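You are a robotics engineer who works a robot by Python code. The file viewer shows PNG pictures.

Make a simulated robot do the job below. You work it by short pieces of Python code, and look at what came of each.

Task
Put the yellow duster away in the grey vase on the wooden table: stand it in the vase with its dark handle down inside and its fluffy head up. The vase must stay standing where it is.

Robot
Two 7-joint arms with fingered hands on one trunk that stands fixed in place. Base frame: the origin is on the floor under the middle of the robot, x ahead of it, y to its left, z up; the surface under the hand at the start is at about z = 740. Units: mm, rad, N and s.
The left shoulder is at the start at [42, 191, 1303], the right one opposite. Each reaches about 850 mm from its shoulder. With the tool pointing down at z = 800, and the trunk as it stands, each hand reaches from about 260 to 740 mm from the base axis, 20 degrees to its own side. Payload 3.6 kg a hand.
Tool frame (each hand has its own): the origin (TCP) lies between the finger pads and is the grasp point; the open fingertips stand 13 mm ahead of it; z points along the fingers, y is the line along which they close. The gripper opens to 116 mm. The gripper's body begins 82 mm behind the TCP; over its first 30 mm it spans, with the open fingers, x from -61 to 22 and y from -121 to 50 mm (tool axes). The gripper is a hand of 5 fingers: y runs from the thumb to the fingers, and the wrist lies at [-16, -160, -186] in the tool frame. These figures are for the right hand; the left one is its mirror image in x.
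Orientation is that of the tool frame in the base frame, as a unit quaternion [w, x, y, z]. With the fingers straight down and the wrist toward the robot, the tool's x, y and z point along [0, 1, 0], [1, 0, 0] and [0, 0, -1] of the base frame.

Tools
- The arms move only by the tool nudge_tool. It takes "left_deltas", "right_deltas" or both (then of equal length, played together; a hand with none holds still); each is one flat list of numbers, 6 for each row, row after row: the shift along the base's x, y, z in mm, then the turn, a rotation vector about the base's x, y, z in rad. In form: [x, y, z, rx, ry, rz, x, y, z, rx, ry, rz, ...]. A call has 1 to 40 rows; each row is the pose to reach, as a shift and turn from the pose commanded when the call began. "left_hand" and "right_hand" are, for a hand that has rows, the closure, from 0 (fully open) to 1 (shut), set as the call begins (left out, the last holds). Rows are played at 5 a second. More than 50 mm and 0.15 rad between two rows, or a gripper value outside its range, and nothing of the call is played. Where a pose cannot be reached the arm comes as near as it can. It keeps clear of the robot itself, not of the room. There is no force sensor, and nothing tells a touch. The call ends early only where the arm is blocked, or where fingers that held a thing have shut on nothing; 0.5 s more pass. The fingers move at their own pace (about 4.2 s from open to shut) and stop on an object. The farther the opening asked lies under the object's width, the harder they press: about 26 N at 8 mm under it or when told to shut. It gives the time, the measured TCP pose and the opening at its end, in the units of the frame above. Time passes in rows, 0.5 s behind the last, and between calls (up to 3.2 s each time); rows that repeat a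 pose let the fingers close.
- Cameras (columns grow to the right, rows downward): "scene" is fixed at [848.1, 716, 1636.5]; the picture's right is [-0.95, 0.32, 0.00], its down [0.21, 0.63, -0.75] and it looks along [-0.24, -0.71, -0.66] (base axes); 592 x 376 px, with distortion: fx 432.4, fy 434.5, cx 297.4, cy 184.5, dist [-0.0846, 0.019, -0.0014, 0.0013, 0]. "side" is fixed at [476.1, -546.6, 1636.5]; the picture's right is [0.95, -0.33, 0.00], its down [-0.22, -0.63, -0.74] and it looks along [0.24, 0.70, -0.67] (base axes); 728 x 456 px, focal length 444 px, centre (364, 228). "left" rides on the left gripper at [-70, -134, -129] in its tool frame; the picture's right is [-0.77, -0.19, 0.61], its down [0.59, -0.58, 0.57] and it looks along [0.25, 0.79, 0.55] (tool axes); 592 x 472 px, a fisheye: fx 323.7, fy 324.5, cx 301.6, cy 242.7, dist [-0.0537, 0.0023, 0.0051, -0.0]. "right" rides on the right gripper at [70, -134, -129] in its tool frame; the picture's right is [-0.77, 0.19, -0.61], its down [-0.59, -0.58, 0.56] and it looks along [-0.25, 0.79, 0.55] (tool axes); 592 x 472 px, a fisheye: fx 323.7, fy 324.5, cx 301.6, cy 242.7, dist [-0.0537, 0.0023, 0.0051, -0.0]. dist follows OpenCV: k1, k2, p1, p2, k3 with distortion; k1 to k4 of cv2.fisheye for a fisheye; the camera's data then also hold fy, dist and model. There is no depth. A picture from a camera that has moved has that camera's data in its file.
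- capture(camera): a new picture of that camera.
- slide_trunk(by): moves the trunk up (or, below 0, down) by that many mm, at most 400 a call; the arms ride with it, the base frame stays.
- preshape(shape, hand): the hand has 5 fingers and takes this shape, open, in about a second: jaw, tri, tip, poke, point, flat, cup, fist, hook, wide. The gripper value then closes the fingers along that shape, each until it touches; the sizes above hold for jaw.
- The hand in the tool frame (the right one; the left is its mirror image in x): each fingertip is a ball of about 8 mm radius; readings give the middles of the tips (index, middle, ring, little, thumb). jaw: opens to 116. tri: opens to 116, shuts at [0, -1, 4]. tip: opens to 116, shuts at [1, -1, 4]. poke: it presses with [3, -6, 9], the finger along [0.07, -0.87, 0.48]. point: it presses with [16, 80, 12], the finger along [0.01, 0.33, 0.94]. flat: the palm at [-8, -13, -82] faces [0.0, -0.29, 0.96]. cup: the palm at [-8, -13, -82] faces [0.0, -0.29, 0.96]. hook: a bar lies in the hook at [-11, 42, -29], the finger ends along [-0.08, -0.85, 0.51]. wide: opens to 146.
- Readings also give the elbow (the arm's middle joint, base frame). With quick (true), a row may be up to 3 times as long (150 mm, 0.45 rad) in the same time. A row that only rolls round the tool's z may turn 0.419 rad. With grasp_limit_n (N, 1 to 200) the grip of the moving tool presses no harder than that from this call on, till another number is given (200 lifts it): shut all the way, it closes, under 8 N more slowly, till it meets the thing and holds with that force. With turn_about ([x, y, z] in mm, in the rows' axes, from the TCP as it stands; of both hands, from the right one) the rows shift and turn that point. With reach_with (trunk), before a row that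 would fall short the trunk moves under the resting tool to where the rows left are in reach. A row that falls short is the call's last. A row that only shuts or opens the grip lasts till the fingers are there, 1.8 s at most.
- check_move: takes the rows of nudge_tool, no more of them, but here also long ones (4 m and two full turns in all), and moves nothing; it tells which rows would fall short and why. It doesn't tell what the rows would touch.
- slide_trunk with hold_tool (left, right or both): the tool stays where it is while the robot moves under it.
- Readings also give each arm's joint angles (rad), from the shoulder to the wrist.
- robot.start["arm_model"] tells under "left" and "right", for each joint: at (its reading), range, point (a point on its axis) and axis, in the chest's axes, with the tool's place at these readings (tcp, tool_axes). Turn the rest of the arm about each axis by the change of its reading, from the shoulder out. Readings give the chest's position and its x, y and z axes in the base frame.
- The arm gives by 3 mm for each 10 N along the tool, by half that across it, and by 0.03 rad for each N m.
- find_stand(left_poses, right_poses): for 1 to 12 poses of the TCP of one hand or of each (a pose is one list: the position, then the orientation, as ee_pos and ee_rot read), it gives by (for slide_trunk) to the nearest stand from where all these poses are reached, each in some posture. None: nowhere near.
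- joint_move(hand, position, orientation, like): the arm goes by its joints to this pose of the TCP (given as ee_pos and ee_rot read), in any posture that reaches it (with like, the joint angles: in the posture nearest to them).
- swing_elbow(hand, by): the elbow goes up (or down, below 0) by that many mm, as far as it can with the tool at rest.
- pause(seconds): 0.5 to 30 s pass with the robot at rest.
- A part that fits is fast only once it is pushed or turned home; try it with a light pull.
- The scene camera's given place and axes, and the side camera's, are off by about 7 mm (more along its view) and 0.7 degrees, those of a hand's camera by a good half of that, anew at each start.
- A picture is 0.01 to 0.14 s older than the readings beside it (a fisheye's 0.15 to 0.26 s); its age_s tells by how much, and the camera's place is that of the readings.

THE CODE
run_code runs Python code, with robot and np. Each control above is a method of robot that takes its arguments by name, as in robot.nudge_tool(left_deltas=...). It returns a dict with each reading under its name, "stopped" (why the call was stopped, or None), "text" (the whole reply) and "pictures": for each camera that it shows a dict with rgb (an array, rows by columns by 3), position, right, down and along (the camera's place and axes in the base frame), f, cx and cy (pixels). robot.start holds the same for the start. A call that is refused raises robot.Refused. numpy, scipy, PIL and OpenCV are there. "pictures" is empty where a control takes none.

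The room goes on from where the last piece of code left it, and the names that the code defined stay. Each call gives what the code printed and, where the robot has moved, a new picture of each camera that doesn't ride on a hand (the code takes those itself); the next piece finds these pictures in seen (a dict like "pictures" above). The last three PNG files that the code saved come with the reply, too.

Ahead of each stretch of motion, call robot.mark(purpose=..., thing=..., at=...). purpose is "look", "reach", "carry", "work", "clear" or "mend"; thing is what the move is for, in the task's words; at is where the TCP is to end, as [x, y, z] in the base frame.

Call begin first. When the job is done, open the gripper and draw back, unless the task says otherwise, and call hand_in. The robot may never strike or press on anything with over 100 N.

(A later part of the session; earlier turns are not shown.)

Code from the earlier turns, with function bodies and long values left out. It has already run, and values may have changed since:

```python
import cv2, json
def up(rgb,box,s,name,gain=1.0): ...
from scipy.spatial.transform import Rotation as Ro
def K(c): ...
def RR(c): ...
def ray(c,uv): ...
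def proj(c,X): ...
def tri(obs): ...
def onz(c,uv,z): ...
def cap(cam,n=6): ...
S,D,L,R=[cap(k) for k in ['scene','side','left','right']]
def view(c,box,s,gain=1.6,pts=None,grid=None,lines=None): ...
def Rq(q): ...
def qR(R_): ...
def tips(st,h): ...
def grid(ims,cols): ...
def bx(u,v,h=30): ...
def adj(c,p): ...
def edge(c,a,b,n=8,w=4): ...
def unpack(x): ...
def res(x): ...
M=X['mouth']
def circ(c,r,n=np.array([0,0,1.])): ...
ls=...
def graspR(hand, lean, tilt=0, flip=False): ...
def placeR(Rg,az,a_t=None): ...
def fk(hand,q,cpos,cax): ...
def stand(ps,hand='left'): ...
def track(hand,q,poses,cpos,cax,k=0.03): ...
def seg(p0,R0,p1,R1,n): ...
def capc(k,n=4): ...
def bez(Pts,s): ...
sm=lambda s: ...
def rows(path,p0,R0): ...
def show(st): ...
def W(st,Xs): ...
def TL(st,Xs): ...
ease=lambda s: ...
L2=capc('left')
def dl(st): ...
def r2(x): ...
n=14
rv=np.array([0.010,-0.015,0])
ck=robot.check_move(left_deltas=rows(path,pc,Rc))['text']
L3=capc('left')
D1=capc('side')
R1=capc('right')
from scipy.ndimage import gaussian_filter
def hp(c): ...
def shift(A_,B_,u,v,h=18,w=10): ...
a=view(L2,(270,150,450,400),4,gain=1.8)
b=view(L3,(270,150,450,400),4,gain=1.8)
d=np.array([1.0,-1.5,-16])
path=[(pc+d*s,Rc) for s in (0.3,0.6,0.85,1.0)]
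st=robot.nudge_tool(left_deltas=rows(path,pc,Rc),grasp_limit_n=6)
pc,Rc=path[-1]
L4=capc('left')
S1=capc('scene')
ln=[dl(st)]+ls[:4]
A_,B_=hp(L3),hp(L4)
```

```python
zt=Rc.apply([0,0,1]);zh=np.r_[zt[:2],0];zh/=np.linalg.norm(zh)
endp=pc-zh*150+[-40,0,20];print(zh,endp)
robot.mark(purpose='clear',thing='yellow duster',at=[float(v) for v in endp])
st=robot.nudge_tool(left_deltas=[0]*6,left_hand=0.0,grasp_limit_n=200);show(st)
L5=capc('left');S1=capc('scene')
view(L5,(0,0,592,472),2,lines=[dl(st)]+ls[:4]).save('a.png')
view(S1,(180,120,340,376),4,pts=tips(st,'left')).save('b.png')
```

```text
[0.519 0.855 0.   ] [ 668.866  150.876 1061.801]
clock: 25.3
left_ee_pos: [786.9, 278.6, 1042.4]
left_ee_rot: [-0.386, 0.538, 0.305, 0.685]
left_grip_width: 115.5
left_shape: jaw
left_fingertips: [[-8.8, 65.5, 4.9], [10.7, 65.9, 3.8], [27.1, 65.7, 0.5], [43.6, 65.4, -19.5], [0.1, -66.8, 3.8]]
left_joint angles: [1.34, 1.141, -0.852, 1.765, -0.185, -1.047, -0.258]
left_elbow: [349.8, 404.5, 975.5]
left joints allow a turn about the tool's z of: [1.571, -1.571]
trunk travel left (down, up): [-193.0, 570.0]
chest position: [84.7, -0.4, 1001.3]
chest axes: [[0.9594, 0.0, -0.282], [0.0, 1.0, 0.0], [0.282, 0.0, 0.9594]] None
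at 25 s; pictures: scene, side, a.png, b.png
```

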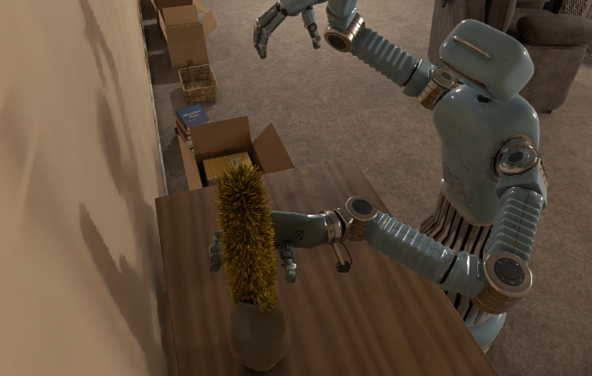

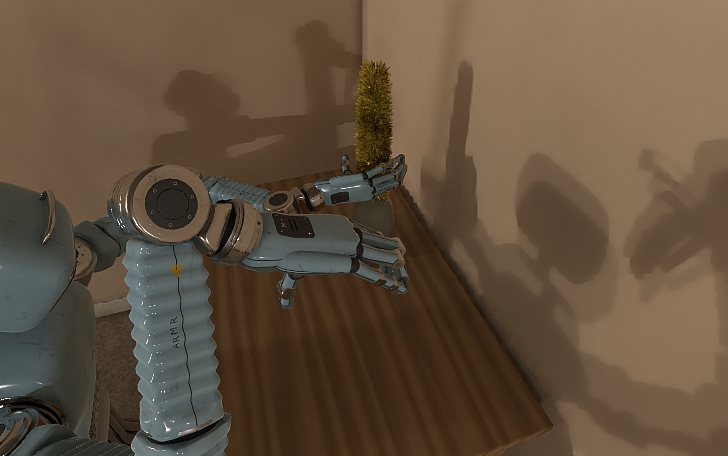

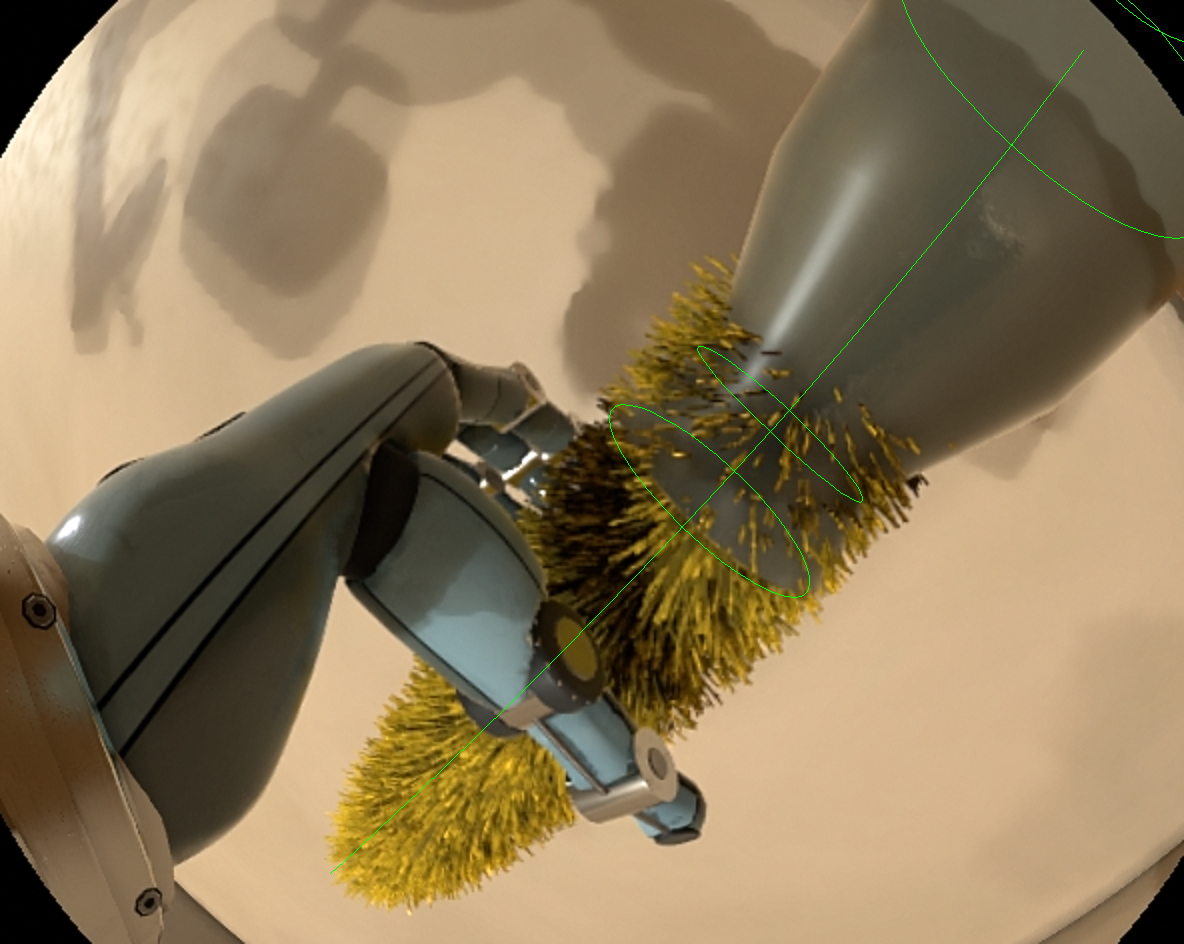

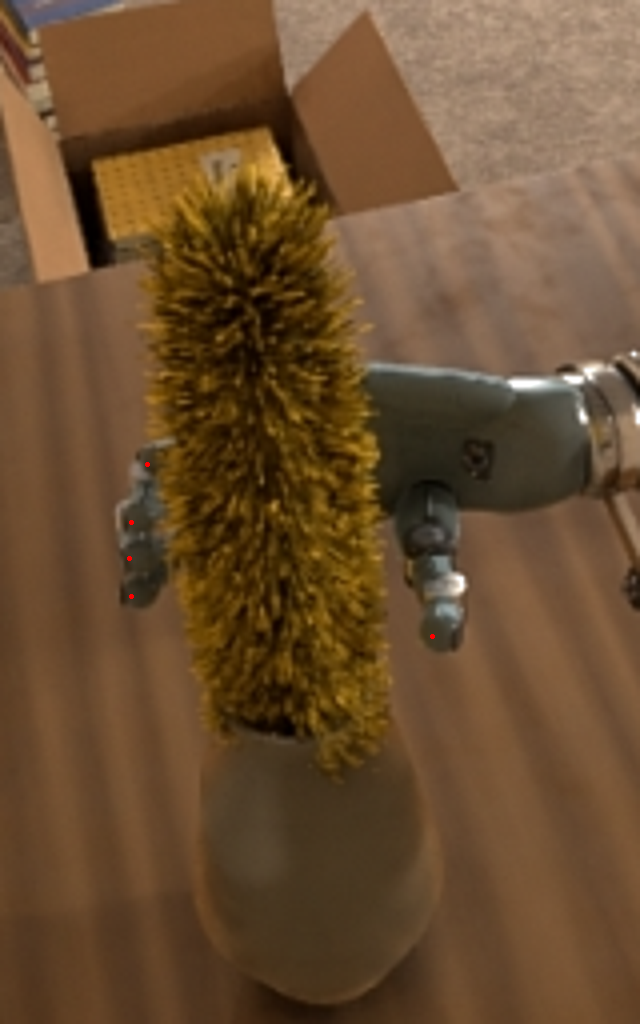

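```python
n=10
path=[(bez([pc,pc-zh*100,endp],ease(s)),Rc) for s in np.linspace(0,1,n+1)[1:]]
ck=robot.check_move(left_deltas=rows(path,pc,Rc))['text'];assert ck.startswith('every row'),ck
robot.mark(purpose='clear',thing='yellow duster',at=[float(v) for v in endp])
st=robot.nudge_tool(left_deltas=rows(path,pc,Rc));pc,Rc=path[-1];show(st)
Sp=S1
L6=capc('left');S1=capc('scene');D1=capc('side');R1=capc('right')
ln=[np.linspace(M-[0,0,250],M+[0,0,280],20)]+ls[:4]
view(L6,(0,0,592,472),2,lines=ln).save('a.png')
grid([view(S1,(190,140,320,376),4,lines=ln),view(D1,(310,40,440,276),4,lines=ln)],2).save('b.png')
print('vase',shift(hp(S),hp(S1),275,345,14,6),shift(hp(S),hp(S1),240,345,14,6),'duster since release',shift(hp(Sp),hp(S1),243,200,18,10))
```

```text
clock: 27.7
left_ee_pos: [667.8, 151.6, 1062.9]
left_ee_rot: [-0.385, 0.538, 0.305, 0.685]
left_grip_width: 115.5
left_shape: jaw
left_fingertips: [[-8.8, 65.5, 4.9], [10.7, 65.9, 3.8], [27.1, 65.7, 0.5], [43.6, 65.4, -19.5], [0.1, -66.8, 3.8]]
left_joint angles: [1.443, 0.944, -0.89, 2.187, -0.195, -1.646, -0.433]
left_elbow: [388.7, 352.1, 966.3]
left joints allow a turn about the tool's z of: [2.094, -2.094]
trunk travel left (down, up): [-193.0, 570.0]
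chest position: [84.7, -0.6, 1001.2]
chest axes: [[0.9593, 0.0, -0.2822], [0.0, 1.0, 0.0002], [0.2822, -0.0002, 0.9593]] None
vase (array([-0.3,  0.6]), 0.83) (array([-0.2, -0.2]), 0.97) duster since release (array([0., 0.]), 1.0)
at 28 s; pictures: scene, side, a.png, b.png
```

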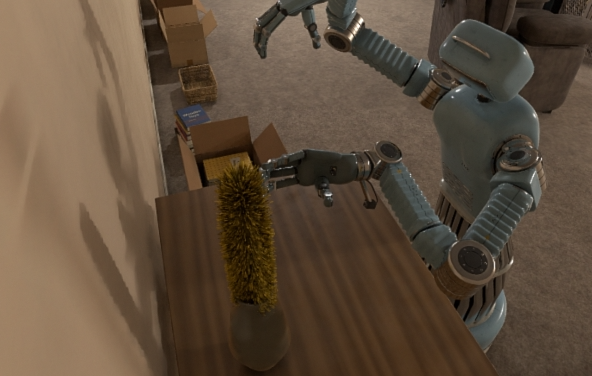

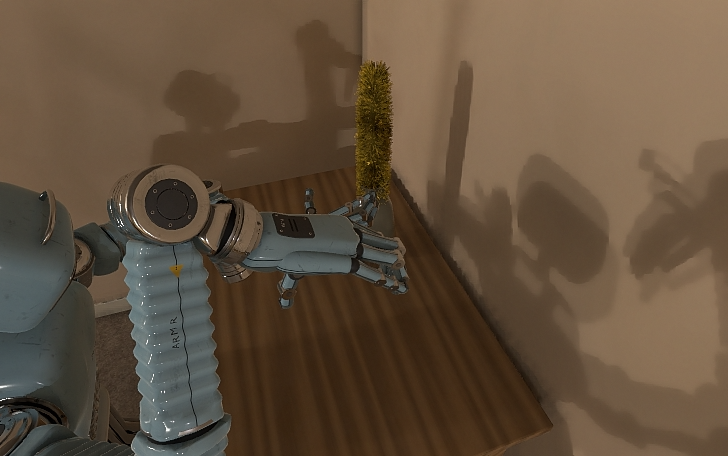

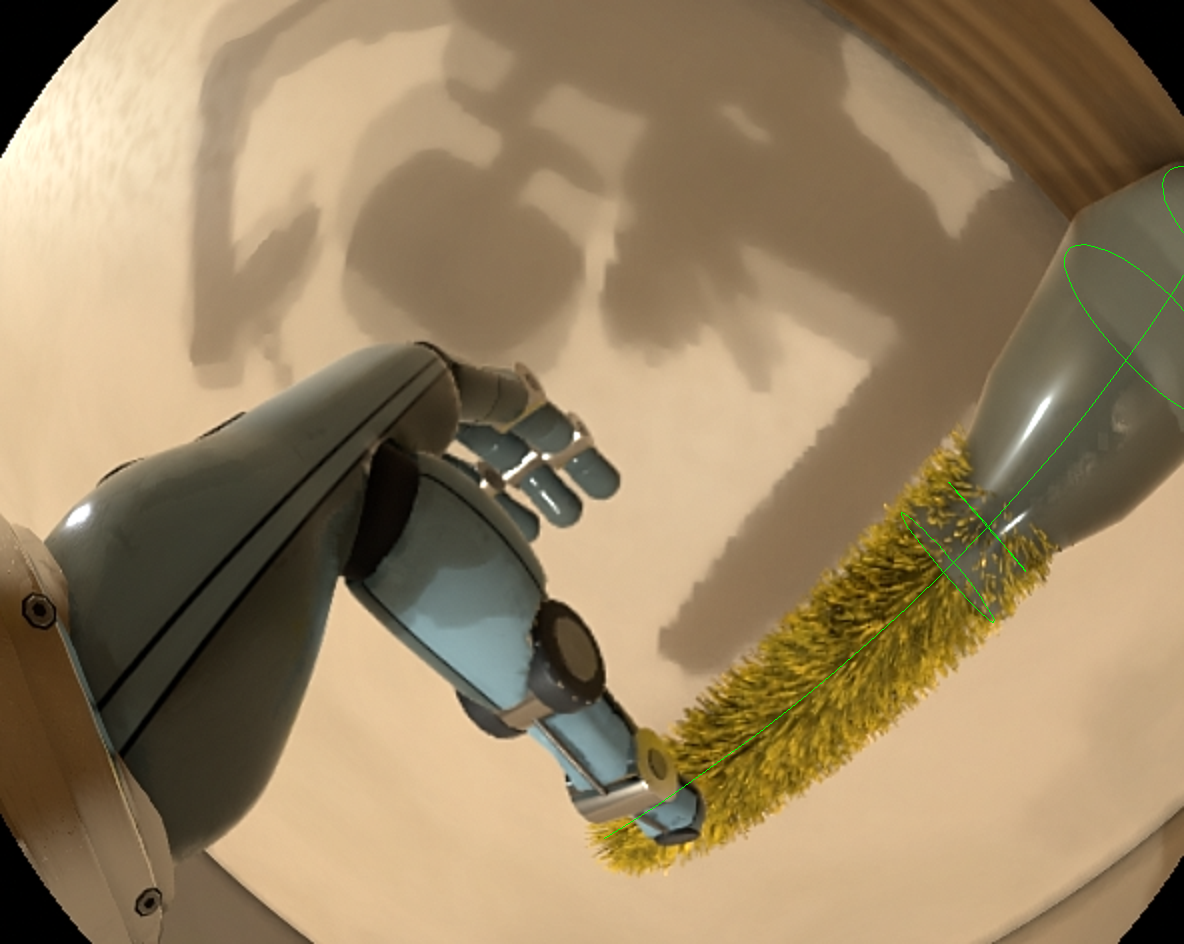

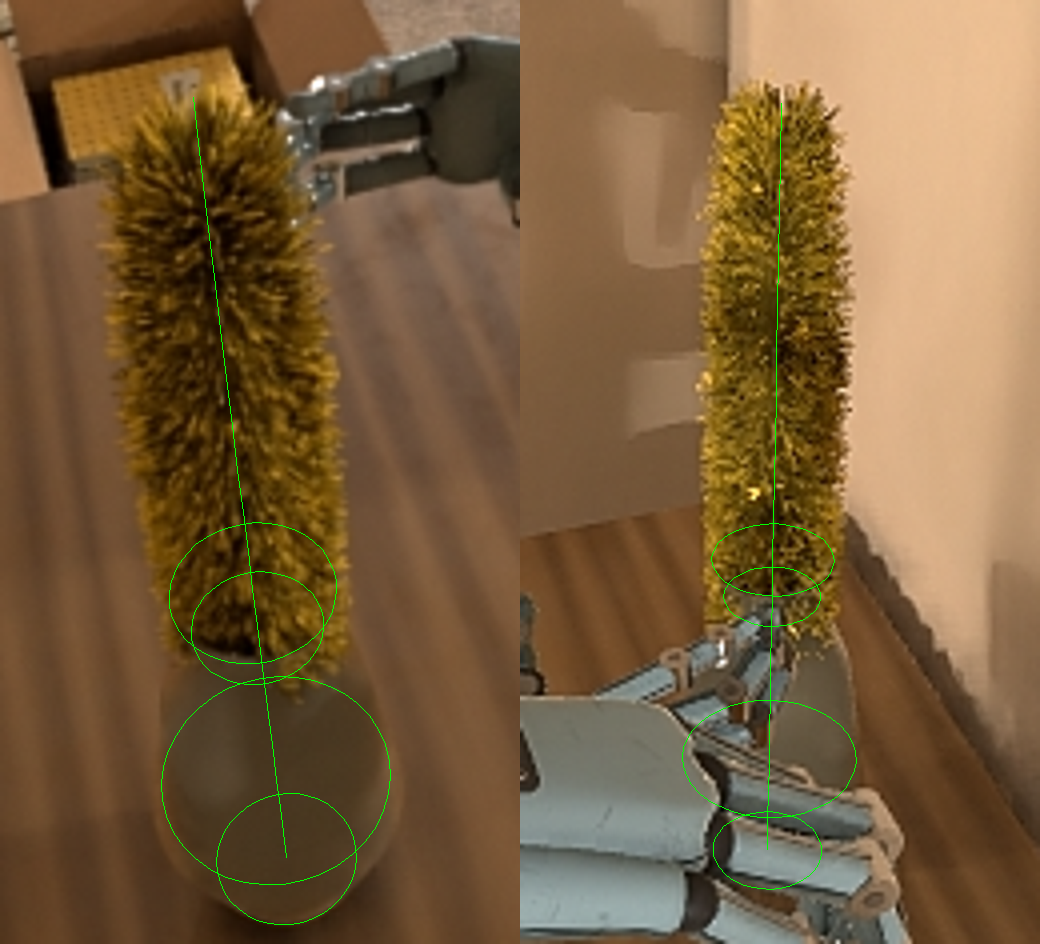

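Request:
hand_in()

```text
Handed in.
```

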